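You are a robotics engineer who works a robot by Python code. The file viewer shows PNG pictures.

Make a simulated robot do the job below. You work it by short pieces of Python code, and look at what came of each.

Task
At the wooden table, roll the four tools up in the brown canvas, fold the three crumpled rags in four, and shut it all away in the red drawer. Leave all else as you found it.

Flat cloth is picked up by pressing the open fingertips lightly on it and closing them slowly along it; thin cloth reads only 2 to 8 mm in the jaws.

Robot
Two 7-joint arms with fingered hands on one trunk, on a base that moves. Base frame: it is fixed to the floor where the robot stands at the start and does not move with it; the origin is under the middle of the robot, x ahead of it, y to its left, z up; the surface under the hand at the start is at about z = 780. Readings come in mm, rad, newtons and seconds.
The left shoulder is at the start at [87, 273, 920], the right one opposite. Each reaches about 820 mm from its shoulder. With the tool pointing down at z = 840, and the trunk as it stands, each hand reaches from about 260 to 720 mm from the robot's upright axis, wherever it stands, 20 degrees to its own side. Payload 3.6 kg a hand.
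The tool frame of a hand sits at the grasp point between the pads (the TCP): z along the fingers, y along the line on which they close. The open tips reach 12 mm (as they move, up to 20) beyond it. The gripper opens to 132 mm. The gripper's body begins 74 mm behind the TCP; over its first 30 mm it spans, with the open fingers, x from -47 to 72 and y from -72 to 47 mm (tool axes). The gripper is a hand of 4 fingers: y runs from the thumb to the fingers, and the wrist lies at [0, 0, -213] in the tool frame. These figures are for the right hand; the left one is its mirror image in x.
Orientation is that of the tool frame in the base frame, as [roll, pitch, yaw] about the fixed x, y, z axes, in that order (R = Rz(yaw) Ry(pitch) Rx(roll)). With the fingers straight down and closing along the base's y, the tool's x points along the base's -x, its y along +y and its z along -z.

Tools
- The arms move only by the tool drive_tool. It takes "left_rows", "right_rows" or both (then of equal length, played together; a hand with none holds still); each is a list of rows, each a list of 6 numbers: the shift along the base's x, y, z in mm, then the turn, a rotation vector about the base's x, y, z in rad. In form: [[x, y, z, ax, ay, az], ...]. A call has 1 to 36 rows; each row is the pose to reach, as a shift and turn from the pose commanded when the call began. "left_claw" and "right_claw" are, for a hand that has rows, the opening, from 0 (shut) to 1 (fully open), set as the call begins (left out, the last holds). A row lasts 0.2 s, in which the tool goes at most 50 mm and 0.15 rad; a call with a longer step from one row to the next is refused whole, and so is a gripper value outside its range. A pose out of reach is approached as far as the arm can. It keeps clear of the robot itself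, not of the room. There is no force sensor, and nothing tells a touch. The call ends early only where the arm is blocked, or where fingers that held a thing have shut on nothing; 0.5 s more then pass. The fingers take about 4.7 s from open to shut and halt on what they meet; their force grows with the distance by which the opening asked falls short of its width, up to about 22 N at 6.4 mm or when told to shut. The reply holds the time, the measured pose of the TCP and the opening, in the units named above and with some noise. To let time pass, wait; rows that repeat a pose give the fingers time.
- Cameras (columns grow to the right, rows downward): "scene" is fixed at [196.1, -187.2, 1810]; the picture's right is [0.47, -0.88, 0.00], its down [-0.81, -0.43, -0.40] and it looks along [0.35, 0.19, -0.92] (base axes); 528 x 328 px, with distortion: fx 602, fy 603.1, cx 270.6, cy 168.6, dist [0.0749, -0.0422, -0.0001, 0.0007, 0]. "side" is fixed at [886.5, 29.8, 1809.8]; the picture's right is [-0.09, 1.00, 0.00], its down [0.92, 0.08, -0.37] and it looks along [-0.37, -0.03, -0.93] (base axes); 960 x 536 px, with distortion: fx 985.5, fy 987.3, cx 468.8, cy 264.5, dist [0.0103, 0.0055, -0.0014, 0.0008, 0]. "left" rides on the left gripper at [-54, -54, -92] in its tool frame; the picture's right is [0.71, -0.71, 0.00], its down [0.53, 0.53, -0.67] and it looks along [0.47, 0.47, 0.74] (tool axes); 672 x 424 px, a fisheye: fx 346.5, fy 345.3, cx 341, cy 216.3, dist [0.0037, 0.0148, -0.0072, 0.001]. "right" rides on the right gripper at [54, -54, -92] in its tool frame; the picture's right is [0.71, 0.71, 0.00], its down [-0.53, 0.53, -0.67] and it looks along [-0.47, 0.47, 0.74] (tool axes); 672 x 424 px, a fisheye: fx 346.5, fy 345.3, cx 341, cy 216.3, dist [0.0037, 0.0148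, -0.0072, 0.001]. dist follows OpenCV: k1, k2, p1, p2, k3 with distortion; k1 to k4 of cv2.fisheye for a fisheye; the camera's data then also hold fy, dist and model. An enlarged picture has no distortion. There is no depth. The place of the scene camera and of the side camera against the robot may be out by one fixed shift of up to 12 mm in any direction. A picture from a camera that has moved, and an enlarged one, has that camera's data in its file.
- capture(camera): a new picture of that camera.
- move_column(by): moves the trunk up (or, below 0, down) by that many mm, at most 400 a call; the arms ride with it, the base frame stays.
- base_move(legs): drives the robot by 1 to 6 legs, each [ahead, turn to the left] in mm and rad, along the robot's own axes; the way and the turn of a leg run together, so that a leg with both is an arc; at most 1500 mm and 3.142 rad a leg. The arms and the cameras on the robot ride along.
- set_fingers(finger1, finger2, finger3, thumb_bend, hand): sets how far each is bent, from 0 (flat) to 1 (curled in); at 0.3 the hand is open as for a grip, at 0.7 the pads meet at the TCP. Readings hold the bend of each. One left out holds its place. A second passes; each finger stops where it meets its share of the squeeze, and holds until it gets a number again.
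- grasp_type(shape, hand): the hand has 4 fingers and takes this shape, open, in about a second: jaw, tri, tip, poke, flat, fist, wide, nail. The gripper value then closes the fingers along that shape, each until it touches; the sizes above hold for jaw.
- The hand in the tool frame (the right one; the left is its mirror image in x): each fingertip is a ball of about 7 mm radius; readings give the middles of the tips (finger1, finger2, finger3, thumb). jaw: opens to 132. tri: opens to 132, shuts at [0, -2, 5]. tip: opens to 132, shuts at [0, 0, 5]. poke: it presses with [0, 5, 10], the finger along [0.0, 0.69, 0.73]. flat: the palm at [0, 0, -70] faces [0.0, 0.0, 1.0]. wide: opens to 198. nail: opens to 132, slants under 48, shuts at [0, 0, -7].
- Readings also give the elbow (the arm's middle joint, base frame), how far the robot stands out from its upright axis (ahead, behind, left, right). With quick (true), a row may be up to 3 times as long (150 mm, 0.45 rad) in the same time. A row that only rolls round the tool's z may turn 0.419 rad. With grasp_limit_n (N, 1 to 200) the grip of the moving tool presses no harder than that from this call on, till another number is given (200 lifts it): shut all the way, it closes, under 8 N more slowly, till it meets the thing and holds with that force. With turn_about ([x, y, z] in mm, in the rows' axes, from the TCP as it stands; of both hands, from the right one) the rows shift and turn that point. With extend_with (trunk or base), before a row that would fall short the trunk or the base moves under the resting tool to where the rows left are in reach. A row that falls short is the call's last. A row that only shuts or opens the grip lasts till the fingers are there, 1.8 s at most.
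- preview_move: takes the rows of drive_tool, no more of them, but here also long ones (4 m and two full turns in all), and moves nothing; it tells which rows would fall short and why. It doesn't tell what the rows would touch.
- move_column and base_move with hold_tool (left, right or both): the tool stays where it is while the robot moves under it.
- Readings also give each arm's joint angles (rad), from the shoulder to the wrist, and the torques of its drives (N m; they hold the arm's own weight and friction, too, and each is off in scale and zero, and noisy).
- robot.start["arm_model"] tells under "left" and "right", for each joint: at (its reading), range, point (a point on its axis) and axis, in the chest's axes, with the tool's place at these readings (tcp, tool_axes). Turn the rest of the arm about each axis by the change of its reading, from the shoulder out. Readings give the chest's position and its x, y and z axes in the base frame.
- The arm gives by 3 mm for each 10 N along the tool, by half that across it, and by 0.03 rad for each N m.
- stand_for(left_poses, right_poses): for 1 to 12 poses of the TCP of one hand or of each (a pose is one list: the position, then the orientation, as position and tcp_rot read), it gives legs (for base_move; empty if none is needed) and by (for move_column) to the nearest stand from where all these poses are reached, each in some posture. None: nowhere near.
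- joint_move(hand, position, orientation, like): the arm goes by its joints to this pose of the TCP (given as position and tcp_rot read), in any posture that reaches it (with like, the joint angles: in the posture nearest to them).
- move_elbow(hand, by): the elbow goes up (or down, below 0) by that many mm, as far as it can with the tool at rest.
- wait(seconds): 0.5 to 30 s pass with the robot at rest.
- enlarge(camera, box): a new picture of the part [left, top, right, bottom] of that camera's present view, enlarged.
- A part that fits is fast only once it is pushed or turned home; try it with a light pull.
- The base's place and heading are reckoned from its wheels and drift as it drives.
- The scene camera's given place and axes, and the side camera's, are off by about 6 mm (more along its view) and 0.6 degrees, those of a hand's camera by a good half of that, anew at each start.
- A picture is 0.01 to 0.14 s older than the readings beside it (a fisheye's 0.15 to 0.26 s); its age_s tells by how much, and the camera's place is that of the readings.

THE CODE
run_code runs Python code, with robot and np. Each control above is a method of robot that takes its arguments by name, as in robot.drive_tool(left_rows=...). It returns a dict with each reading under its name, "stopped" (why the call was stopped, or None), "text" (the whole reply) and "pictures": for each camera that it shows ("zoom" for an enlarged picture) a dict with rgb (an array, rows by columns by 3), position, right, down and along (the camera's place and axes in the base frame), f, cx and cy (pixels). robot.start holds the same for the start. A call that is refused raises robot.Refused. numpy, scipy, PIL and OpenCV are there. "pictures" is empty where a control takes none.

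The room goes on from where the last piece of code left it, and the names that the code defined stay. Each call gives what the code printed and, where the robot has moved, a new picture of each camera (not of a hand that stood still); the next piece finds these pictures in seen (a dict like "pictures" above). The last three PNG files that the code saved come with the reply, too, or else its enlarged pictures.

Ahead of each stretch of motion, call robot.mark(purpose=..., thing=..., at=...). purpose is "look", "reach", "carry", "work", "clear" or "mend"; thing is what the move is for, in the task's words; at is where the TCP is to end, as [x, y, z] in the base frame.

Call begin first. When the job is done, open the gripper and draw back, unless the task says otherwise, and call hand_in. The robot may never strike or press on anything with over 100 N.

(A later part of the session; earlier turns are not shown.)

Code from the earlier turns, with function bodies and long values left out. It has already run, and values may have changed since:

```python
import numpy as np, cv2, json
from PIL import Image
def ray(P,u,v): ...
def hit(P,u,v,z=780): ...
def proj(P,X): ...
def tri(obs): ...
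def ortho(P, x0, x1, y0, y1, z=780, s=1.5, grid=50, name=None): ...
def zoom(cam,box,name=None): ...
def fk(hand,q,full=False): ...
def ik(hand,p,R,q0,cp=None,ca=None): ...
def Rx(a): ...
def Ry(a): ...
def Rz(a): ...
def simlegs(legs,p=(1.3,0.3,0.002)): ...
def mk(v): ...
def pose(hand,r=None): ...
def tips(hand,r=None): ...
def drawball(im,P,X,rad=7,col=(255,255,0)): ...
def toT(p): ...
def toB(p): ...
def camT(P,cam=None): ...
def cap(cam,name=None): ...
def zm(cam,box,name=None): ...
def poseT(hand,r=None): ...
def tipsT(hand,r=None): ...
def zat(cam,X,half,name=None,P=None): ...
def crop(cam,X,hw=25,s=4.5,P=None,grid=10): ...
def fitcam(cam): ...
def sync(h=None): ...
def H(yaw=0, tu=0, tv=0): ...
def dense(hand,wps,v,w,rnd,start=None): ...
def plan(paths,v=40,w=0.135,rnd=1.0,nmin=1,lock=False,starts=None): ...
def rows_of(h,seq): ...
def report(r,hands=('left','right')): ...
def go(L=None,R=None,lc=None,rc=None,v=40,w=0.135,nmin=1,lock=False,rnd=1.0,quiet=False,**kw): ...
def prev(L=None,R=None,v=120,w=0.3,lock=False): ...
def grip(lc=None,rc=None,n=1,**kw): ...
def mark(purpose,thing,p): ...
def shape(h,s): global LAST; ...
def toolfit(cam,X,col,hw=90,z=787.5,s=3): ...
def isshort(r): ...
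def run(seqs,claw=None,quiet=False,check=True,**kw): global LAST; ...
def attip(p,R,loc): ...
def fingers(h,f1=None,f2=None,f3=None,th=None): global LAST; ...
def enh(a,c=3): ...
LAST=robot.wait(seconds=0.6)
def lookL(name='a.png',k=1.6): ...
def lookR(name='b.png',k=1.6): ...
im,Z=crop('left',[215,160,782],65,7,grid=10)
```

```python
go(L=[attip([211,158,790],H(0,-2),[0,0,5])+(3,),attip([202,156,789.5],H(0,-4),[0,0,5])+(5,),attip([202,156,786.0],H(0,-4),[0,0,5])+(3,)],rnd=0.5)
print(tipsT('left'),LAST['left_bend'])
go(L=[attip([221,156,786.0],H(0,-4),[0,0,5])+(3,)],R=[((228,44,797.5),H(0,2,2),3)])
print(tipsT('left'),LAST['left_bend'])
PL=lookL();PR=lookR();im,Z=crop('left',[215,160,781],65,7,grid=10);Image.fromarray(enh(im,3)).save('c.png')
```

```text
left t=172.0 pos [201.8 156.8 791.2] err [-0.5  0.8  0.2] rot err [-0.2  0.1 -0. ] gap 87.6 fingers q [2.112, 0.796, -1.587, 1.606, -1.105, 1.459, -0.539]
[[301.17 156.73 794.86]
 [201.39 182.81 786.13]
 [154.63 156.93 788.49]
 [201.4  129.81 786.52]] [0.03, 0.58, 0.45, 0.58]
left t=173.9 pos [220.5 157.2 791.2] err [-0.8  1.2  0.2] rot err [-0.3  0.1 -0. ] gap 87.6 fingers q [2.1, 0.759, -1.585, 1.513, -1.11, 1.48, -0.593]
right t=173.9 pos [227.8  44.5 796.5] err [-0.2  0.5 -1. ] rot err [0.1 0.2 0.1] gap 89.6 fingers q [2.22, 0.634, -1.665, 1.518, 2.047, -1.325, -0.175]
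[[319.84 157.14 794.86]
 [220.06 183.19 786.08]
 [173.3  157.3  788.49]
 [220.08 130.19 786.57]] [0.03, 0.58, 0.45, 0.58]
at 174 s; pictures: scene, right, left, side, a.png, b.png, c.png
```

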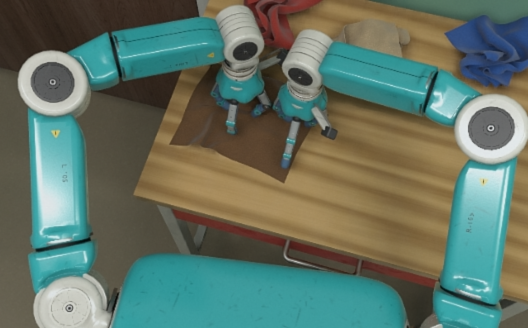

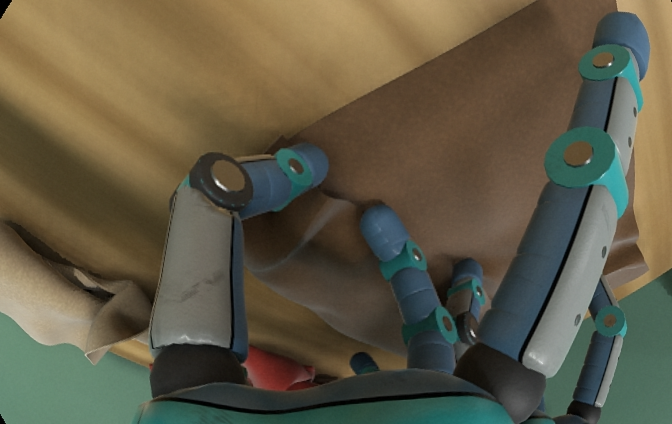

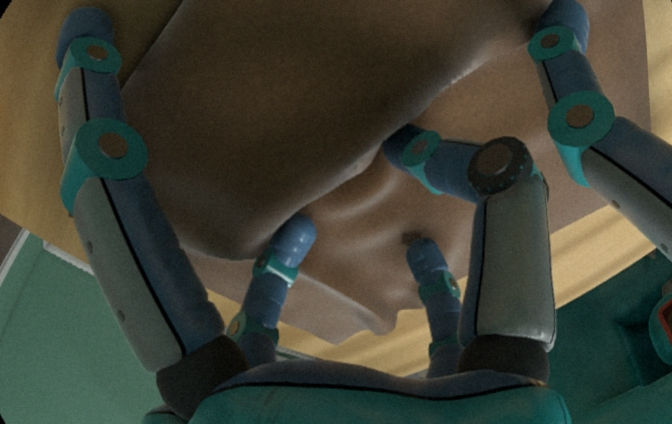

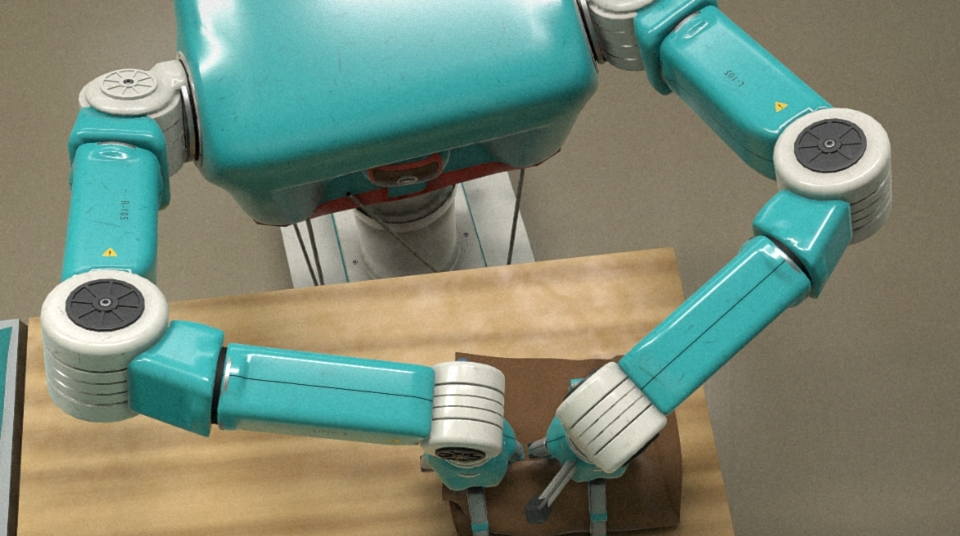

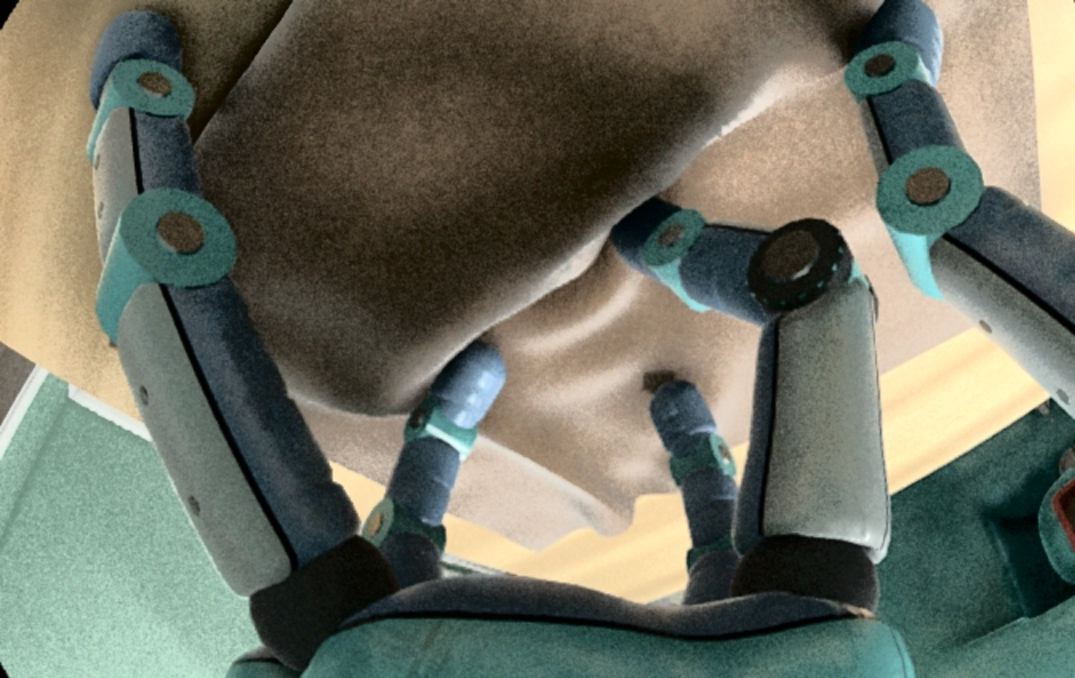

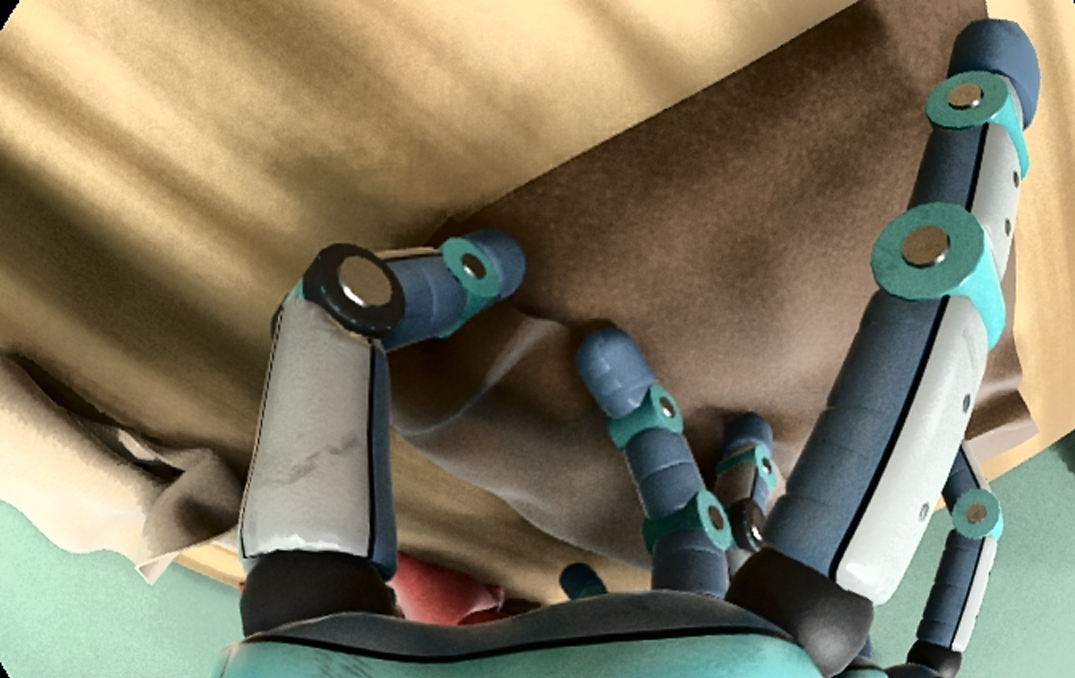

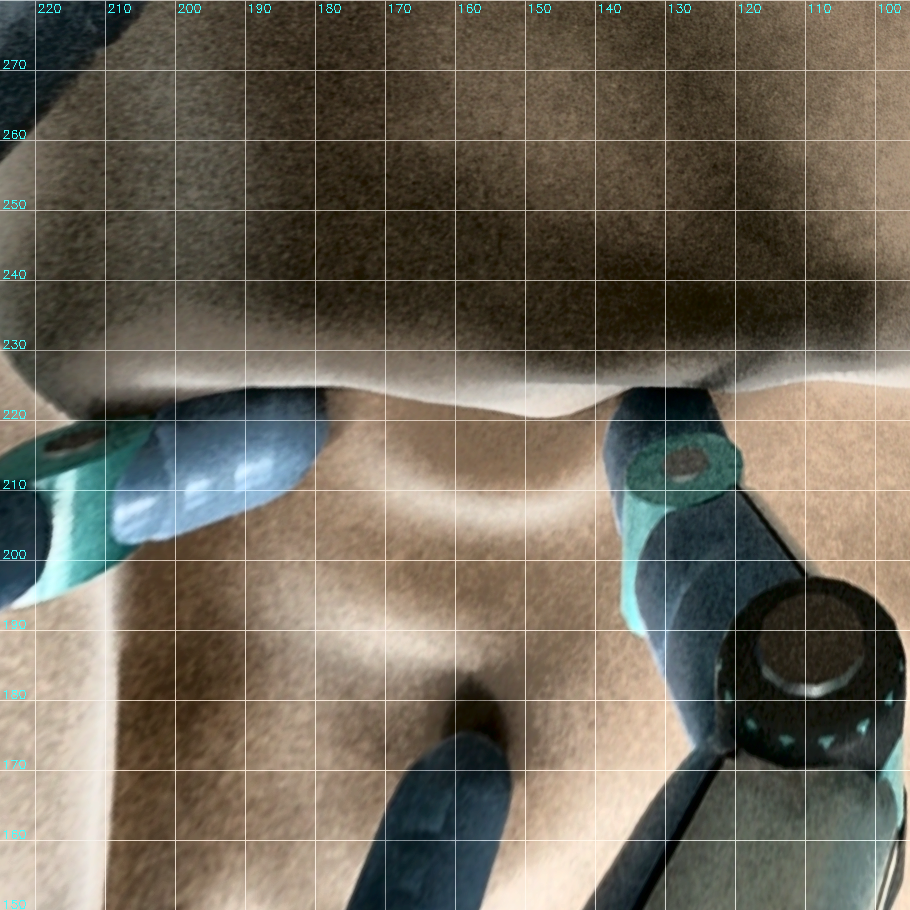

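```python
go(L=[attip([224,156,787.6],H(0,0),[0,0,5])+(3,),attip([225,156,787.6],H(0,3.6),[0,0,5])+(3,)])
print(tipsT('left'),LAST['left_bend'])
fingers('left',None,None,0.28,None)
print(tipsT('left'))
go(L=[attip([226,156,787.8],H(0,2.6),[0,0,5])+(3,2)])
print(tipsT('left'),LAST['left_bend'])
PL=lookL();PR=lookR();im,Z=crop('left',[215,160,781],65,7,grid=10);Image.fromarray(enh(im,3)).save('c.png')
```

```text
left t=174.9 pos [223.6 156.9 793.9] err [-1.1  0.9  1.3] rot err [-0.1  0.3 -0. ] gap 87.6 fingers q [2.126, 0.805, -1.592, 1.63, -1.21, 1.391, -0.511]
[[321.62 156.75 810.41]
 [223.82 182.87 788.86]
 [175.99 157.09 786.13]
 [223.78 129.87 789.15]] [0.03, 0.58, 0.45, 0.58]
left t 176.2 None [0.03, 0.58, 0.38, 0.58] [[-98.8, -0.1, -10.8], [0.1, 26.0, 5.0], [58.6, 0.3, 5.8], [0.1, -27.0, 4.8]] gap 87.6 [-0.19  0.69  1.91]
[[322.54 156.57 810.81]
 [224.69 182.68 789.46]
 [166.31 157.01 785.43]
 [224.65 129.69 789.74]]
left t=177.4 pos [225.4 157.  793. ] err [-0.4  1.   0.2] rot err [-0.2  0.2 -0. ] gap 87.6 fingers q [2.138, 0.796, -1.618, 1.606, -1.18, 1.384, -0.534]
[[323.64 156.92 807.94]
 [225.51 183.   787.91]
 [154.85 156.73 785.23]
 [225.47 130.   788.3 ]] [0.03, 0.58, 0.31, 0.58]
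at 177 s; pictures: scene, left, side, a.png, b.png, c.png
```

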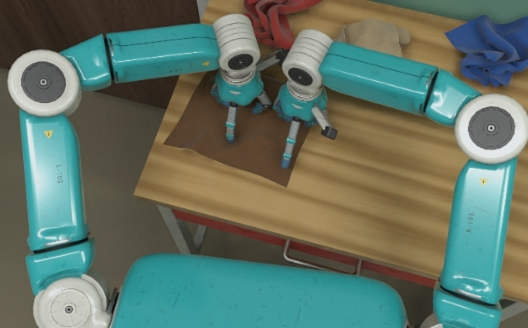

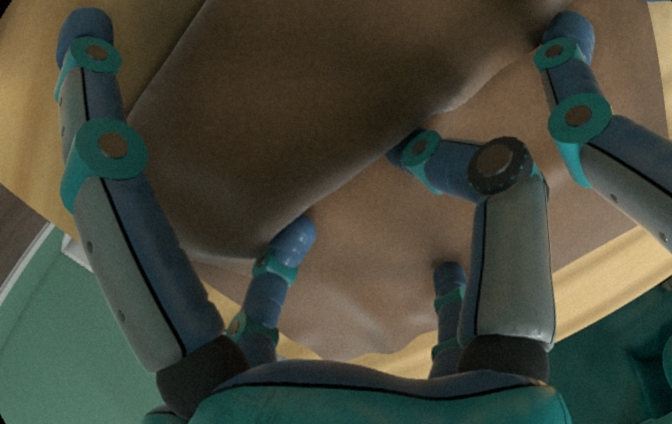

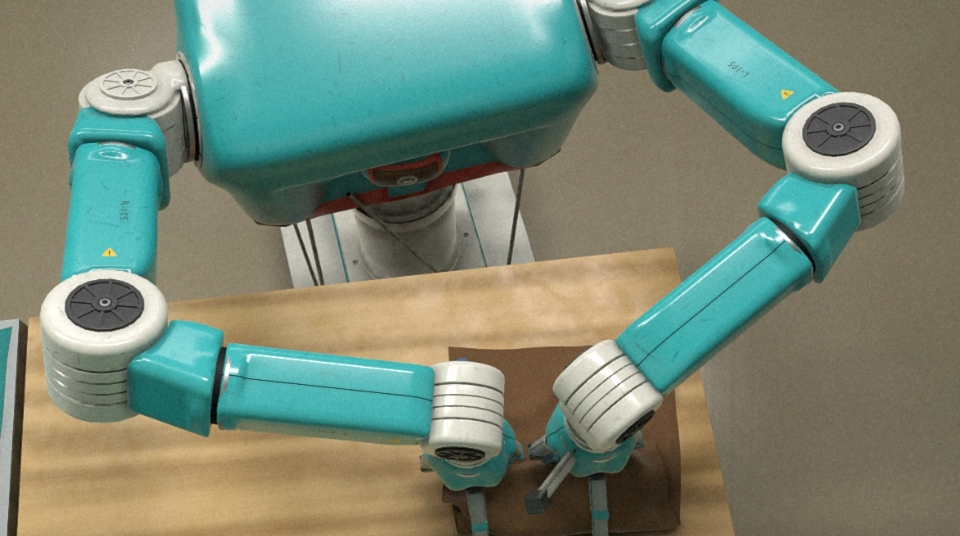

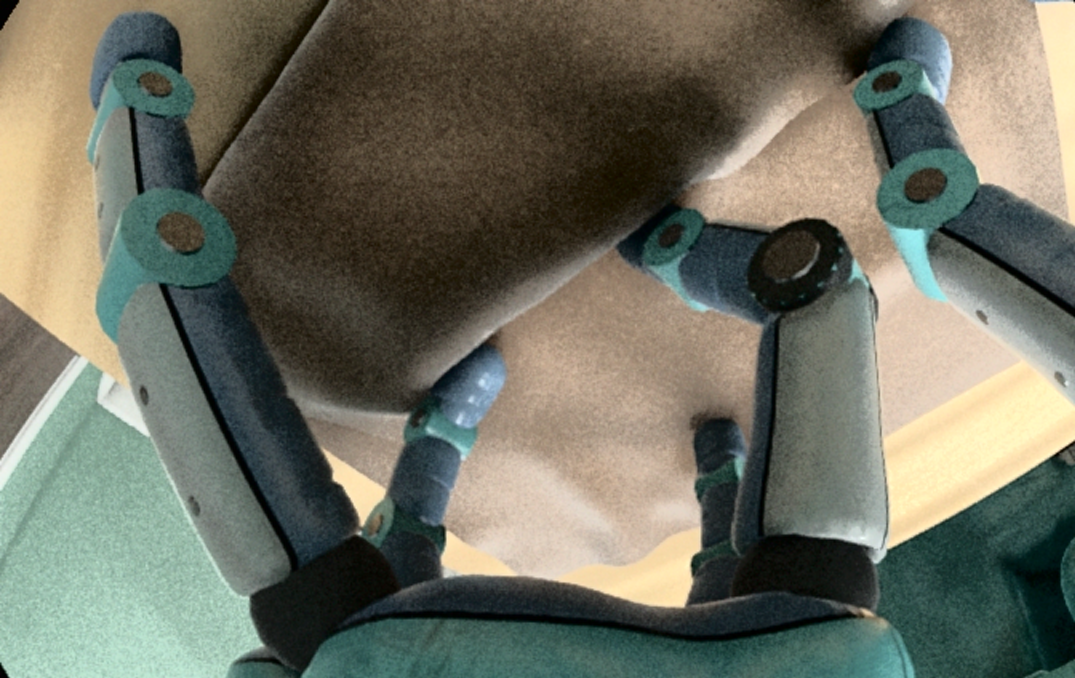

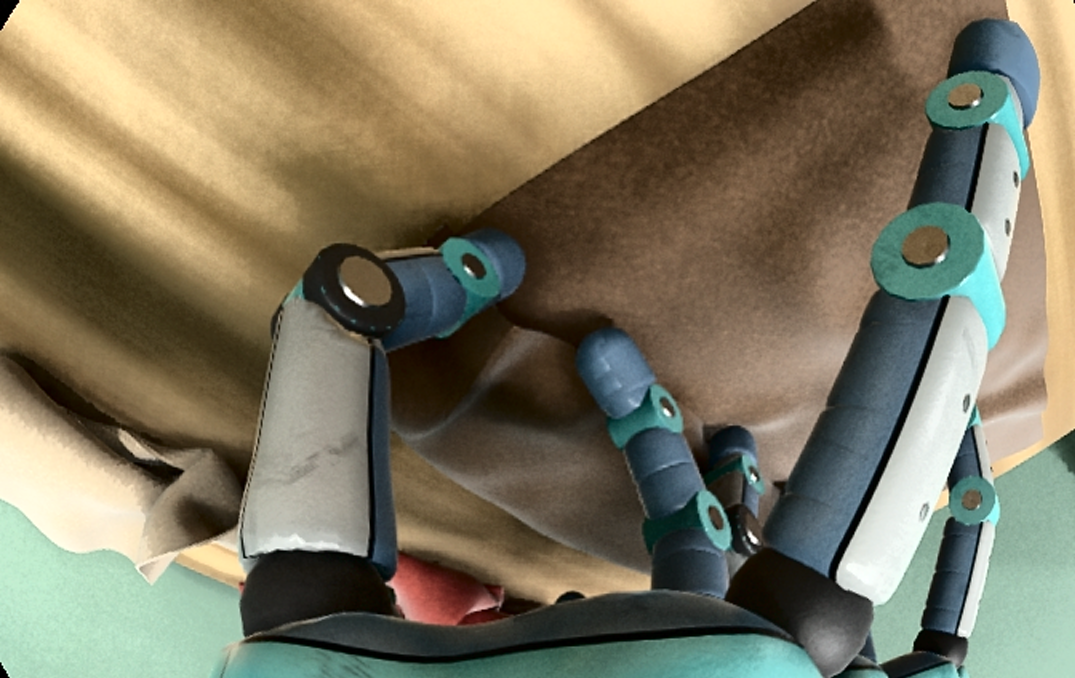

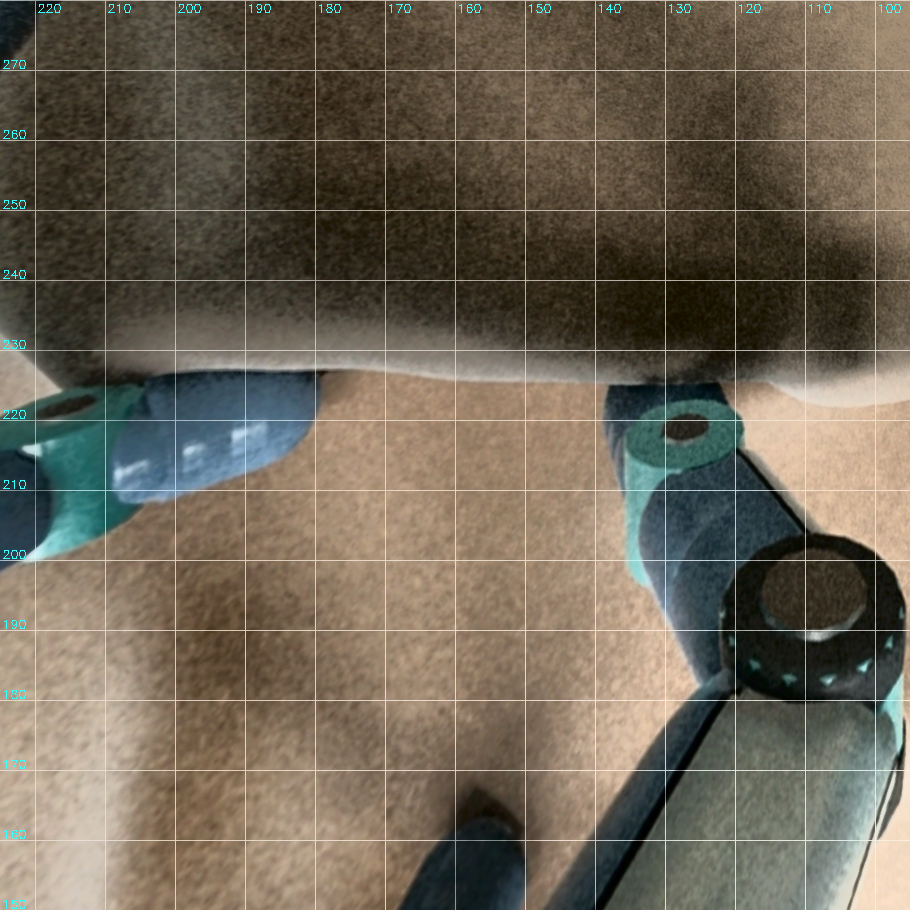

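```python
mark('work','brown canvas',[195,156,797])
fingers('left',0.14,None,0.0,None)
go(L=[attip([224,156,790.5],H(0,9.5),[0,0,5])+(4,4)],R=[((232,44,796.5),H(0,2,2),3)])
fingers('left',0.33,None,None,None)
print(tipsT('left'),LAST['left_bend'])
go(L=[attip([206,156,792.5],H(0,7.5),[0,0,5])+(3,)])
print(tipsT('left'),LAST['left_bend'])
PL=lookL();PR=lookR();im,Z=crop('side',[215,150,790],150,3.2,grid=20);Image.fromarray(enh(im,2)).save('c.png')
```

```text
left t 178.4 None [0.14, 0.58, 0.06, 0.58] [[-88.9, -0.2, -3.8], [0.1, 26.0, 5.0], [95.5, -0.3, -8.2], [0.1, -27.0, 4.8]] gap 78.4 [-0.15  1.17 -0.09]
left t=179.7 pos [222.7 156.9 795.4] err [-0.5  0.9 -0. ] rot err [-0.3 -0.1  0. ] gap 78.4 fingers q [2.164, 0.846, -1.628, 1.742, -1.292, 1.299, -0.428]
right t=179.7 pos [231.2  43.8 795.6] err [-0.8 -0.2 -0.9] rot err [0.1 0.2 0.1] gap 89.6 fingers q [2.215, 0.634, -1.665, 1.508, 2.046, -1.326, -0.183]
left t 180.8 None [0.32, 0.58, 0.0, 0.58] [[-70.4, 0.1, 5.6], [0.1, 26.0, 5.0], [100.9, 0.0, -13.8], [0.1, -27.0, 4.8]] gap 60.2 [-0.62  0.69  0.17]
[[292.9  156.73 801.85]
 [223.33 182.66 790.51]
 [120.77 156.81 792.33]
 [223.22 129.66 791.  ]] [0.32, 0.58, 0.0, 0.58]
left t=182.5 pos [205.  156.7 797.4] err [-0.4  0.7 -0.1] rot err [ 0.1 -0.4 -0.1] gap 60.2 fingers q [2.173, 0.862, -1.618, 1.787, -1.264, 1.319, -0.403]
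[[275.48 156.69 801.54]
 [205.6  182.69 792.47]
 [103.14 156.81 797.19]
 [205.51 129.69 792.59]] [0.32, 0.58, 0.0, 0.58]
at 183 s; pictures: scene, right, left, side, a.png, b.png, c.png
```

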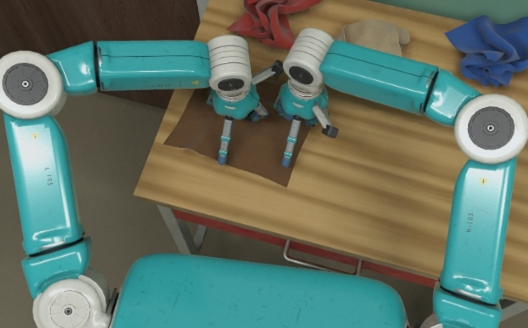

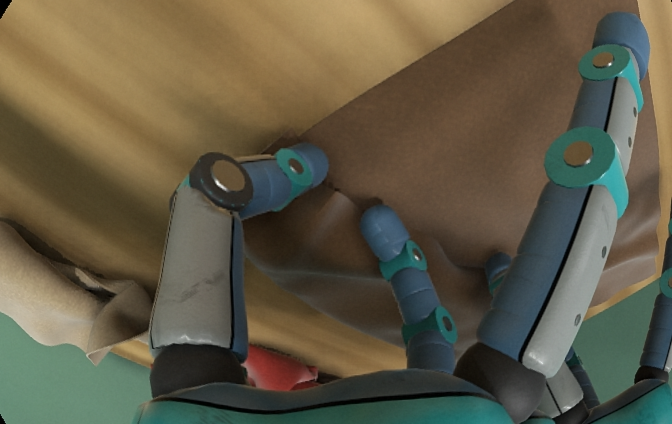

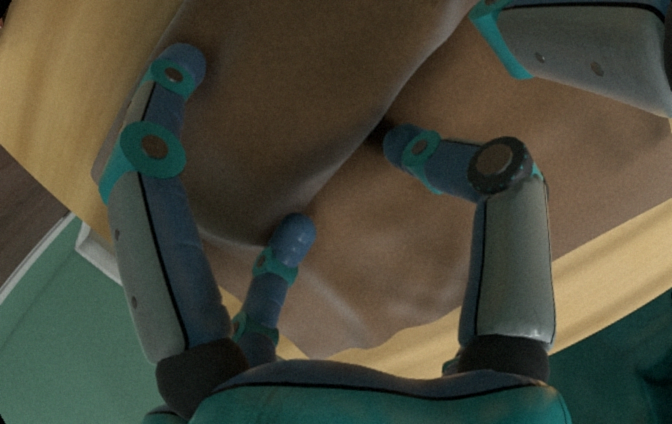

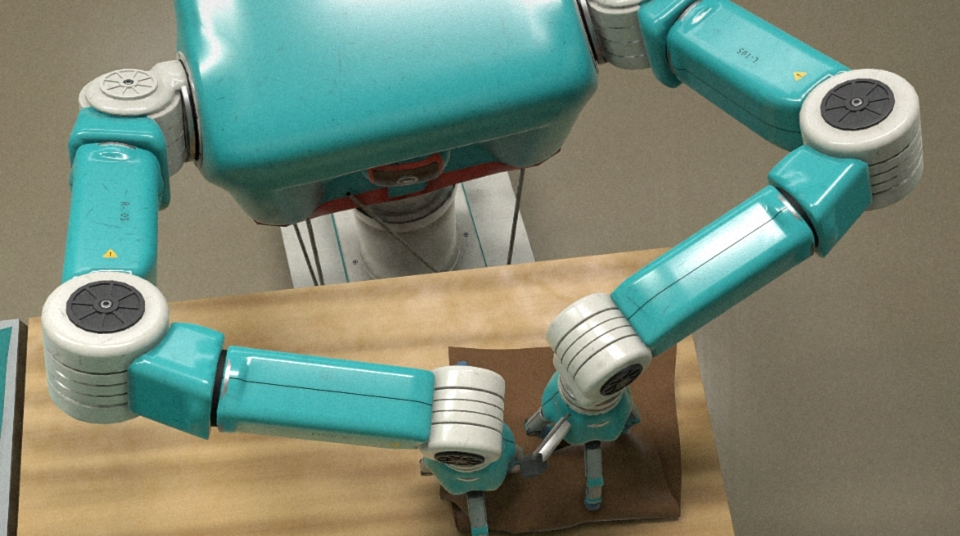

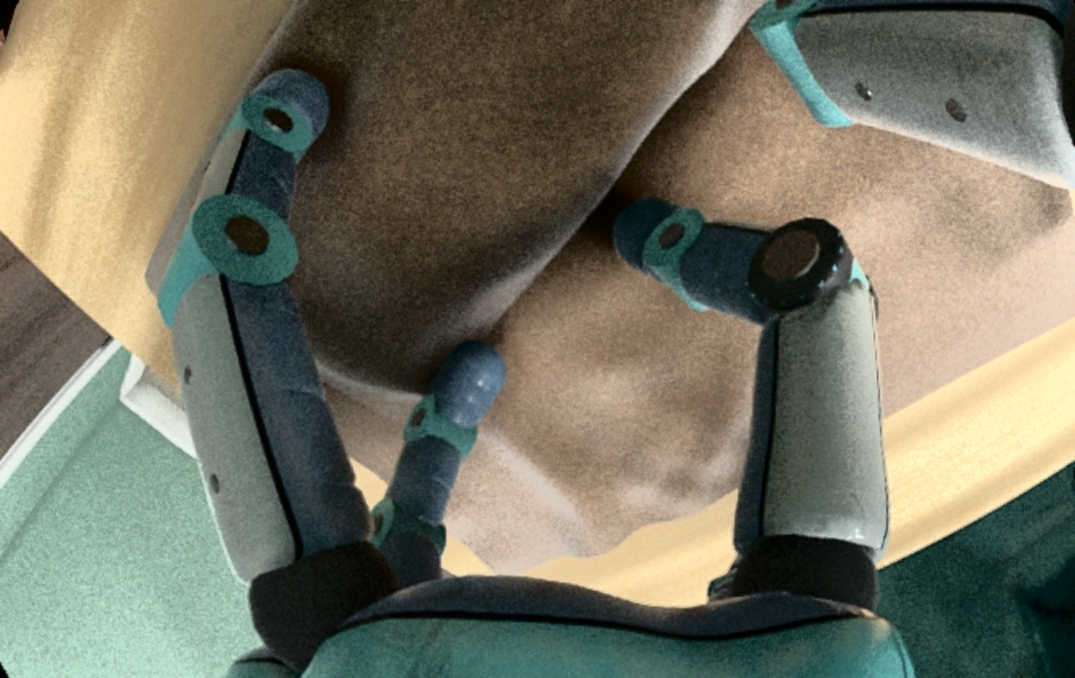

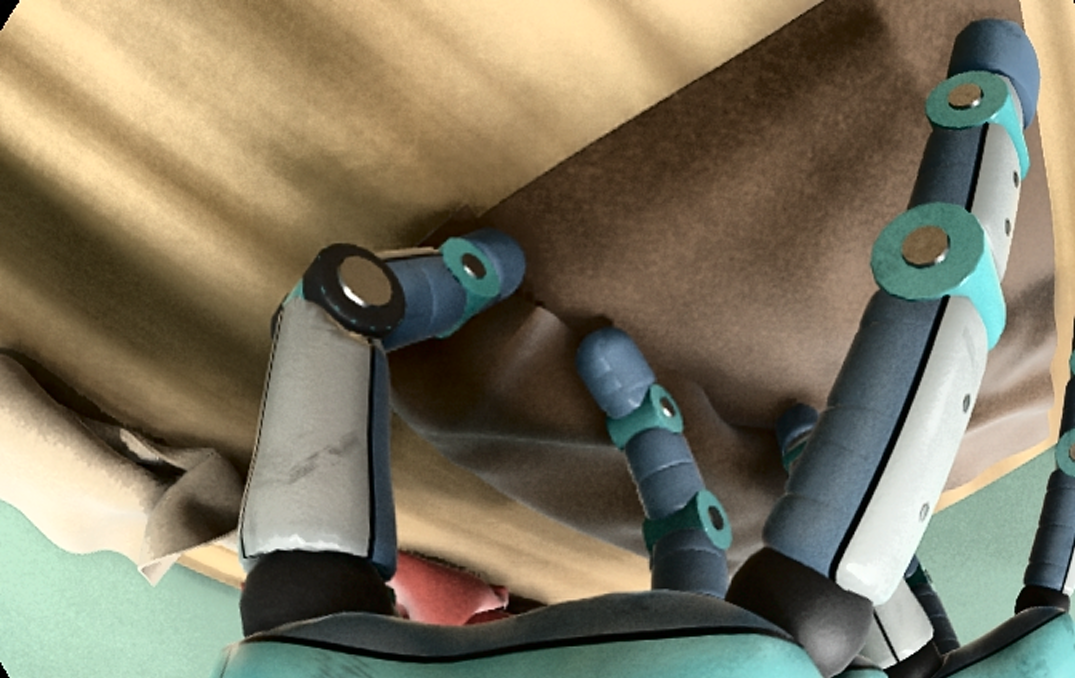

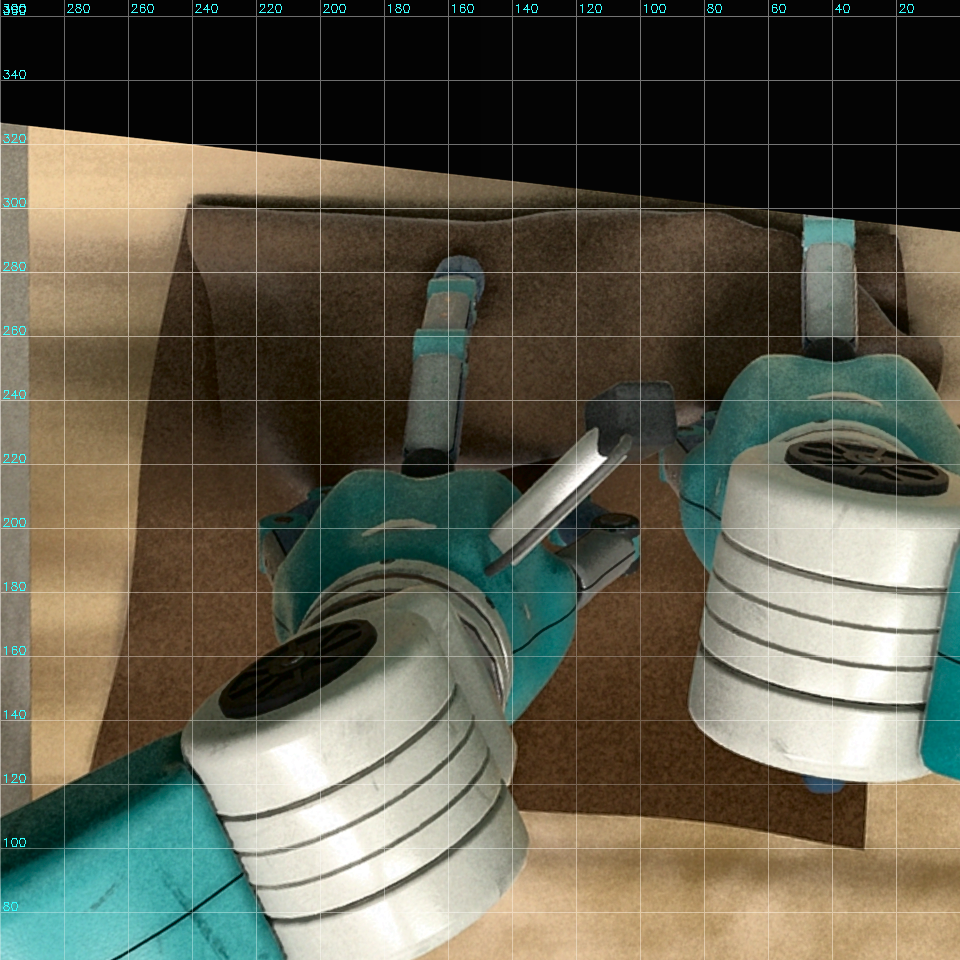

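```python
Z=zm('right',[300,150,600,350]);Image.fromarray(cv2.resize(enh(Z['rgb'],4),None,fx=1.5,fy=1.5)).save('b.png');ZR=Z
im,Z=crop('left',[215,165,781],65,7,grid=10);Image.fromarray(enh(im,3)).save('a.png')
im,Z=crop('scene',[215,140,783],125,4,grid=20);Image.fromarray(enh(im,4)).save('c.png')
```

```text
at 183 s; pictures: b.png, a.png, c.png
```

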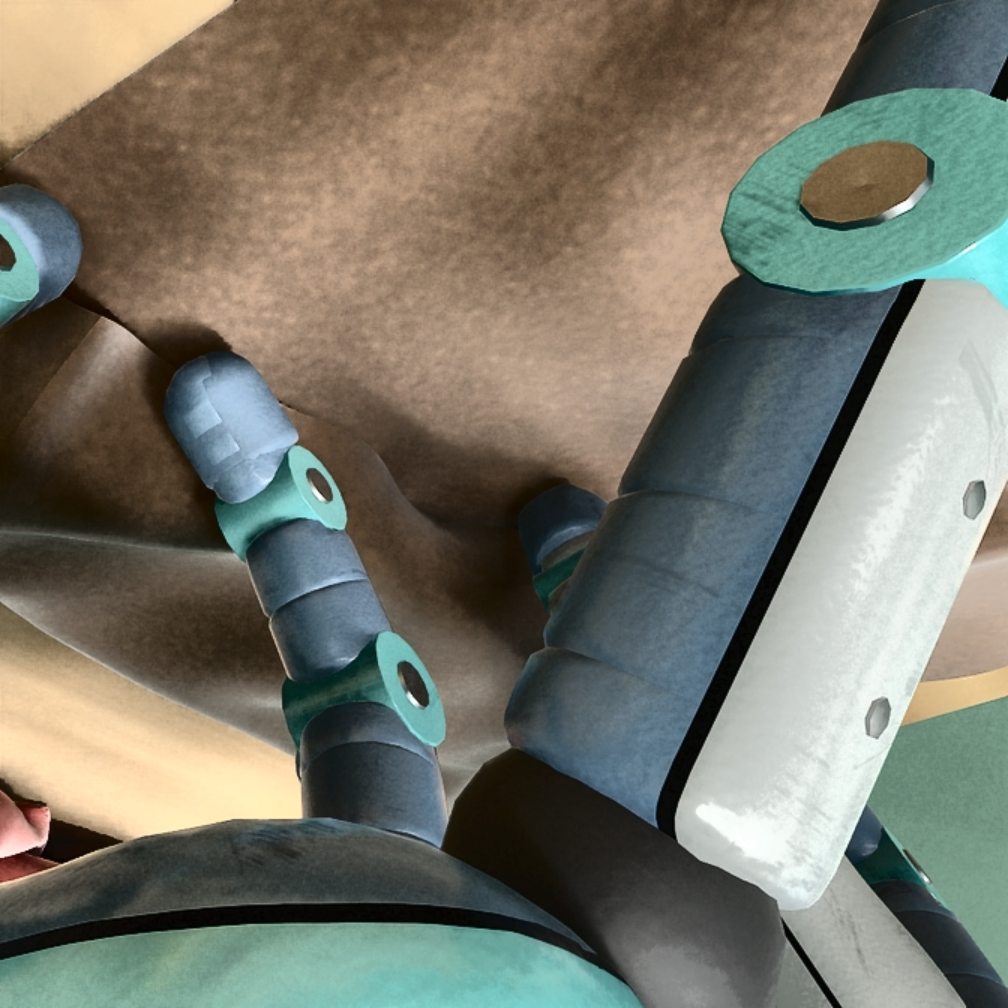

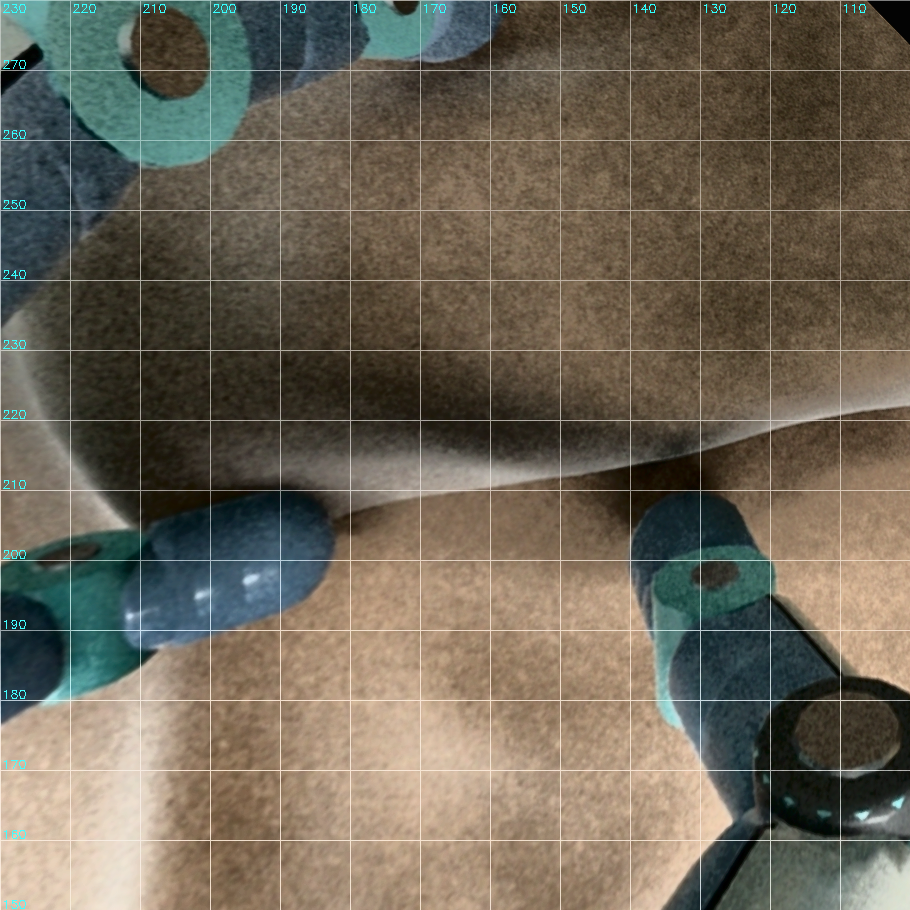

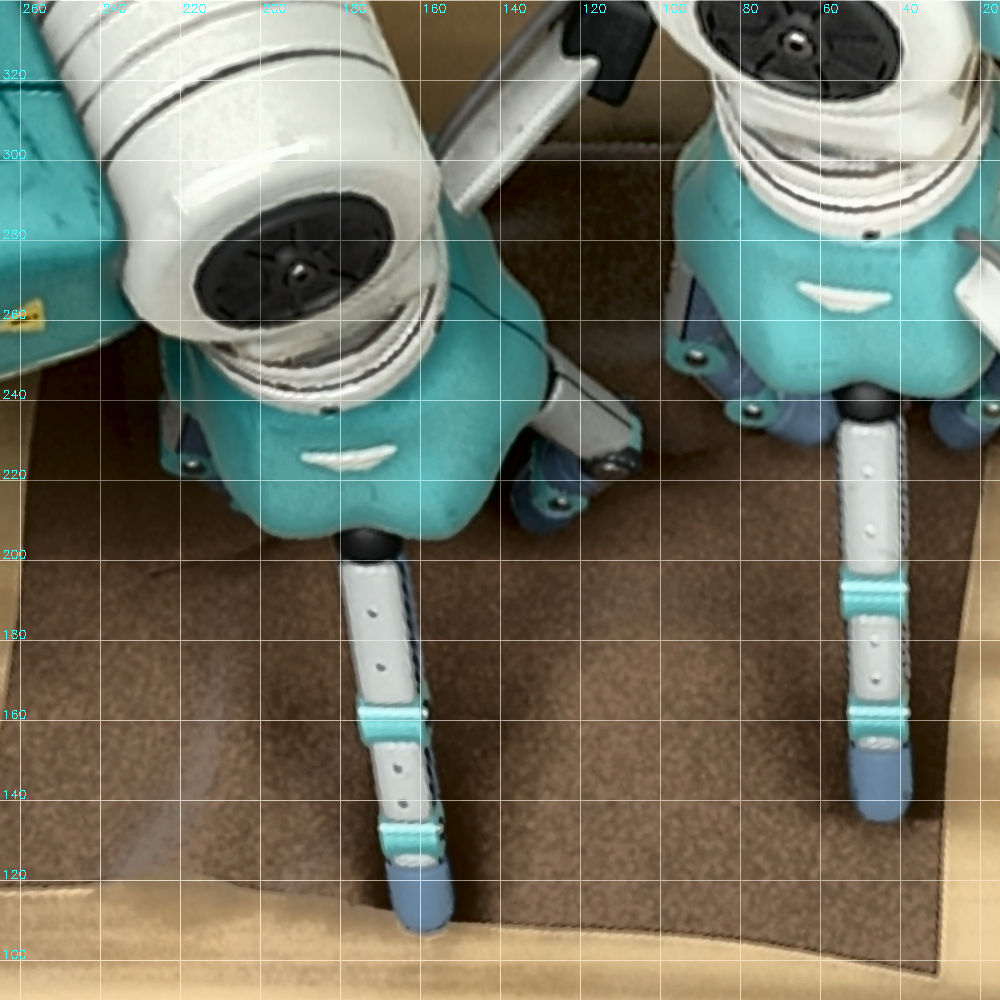

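```python
go(L=[attip([201,157,798],H(0,8),[0,0,5])+(5,),attip([184,195,800],H(0,6),[0,0,5])+(14,)],R=[((222,46,801),H(0,3,2),5),((214,68,801),H(0,7,1),10)])
fingers('left',0.02,None,None,None)
go(L=[attip([184,196,788.3],H(0,3),[0,0,5])+(6,),attip([219,196,788.3],H(0,3),[0,0,5])+(5,)],R=[((214,68,796.8),H(0,8,1),4),((226,68,796.8),H(0,8,1),2)],rnd=0.3)
print(tipsT('left'),tipsT('right'))
PL=lookL();PR=lookR();im,Z=crop('side',[215,150,790],150,3.2,grid=20);Image.fromarray(enh(im,2)).save('c.png')
```

```text
left t=184.7 pos [182.9 194.8 804.2] err [-0.6 -0.2 -0.8] rot err [ 0.2  0.  -0.1] gap 58.2 fingers q [2.168, 0.995, -1.607, 1.887, -1.236, 1.354, -0.438]
right t=184.7 pos [213.8  67.7 800.5] err [-0.2 -0.3 -0.5] rot err [0.  0.4 0. ] gap 89.6 fingers q [2.286, 0.567, -1.688, 1.543, 2.007, -1.295, -0.073]
left t 186.0 None [0.03, 0.58, 0.0, 0.58] [[-97.8, -0.1, -10.8], [0.1, 26.0, 5.0], [100.9, 0.0, -13.8], [0.1, -27.0, 4.8]] gap 87.6 [-0.42 -0.02 -0.77]
left t=188.1 pos [218.7 196.2 792.6] err [-0.1  0.2 -0.7] rot err [-0.1 -0.2  0. ] gap 87.0 fingers q [2.112, 0.916, -1.607, 1.698, -1.216, 1.388, -0.559]
right t=188.1 pos [225.5  68.  795.8] err [-0.5  0.  -1. ] rot err [-0.1  0.   0. ] gap 89.6 fingers q [2.276, 0.559, -1.696, 1.52, 1.979, -1.29, -0.086]
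[[314.4  196.4  808.88]
 [218.83 222.21 787.56]
 [117.15 196.18 800.73]
 [218.84 169.22 787.84]] [[123.26  68.33 796.05]
 [226.22  86.72 789.13]
 [323.24  67.87 823.11]
 [226.44  49.81 789.59]]
at 188 s; pictures: scene, right, left, side, a.png, b.png, c.png
```

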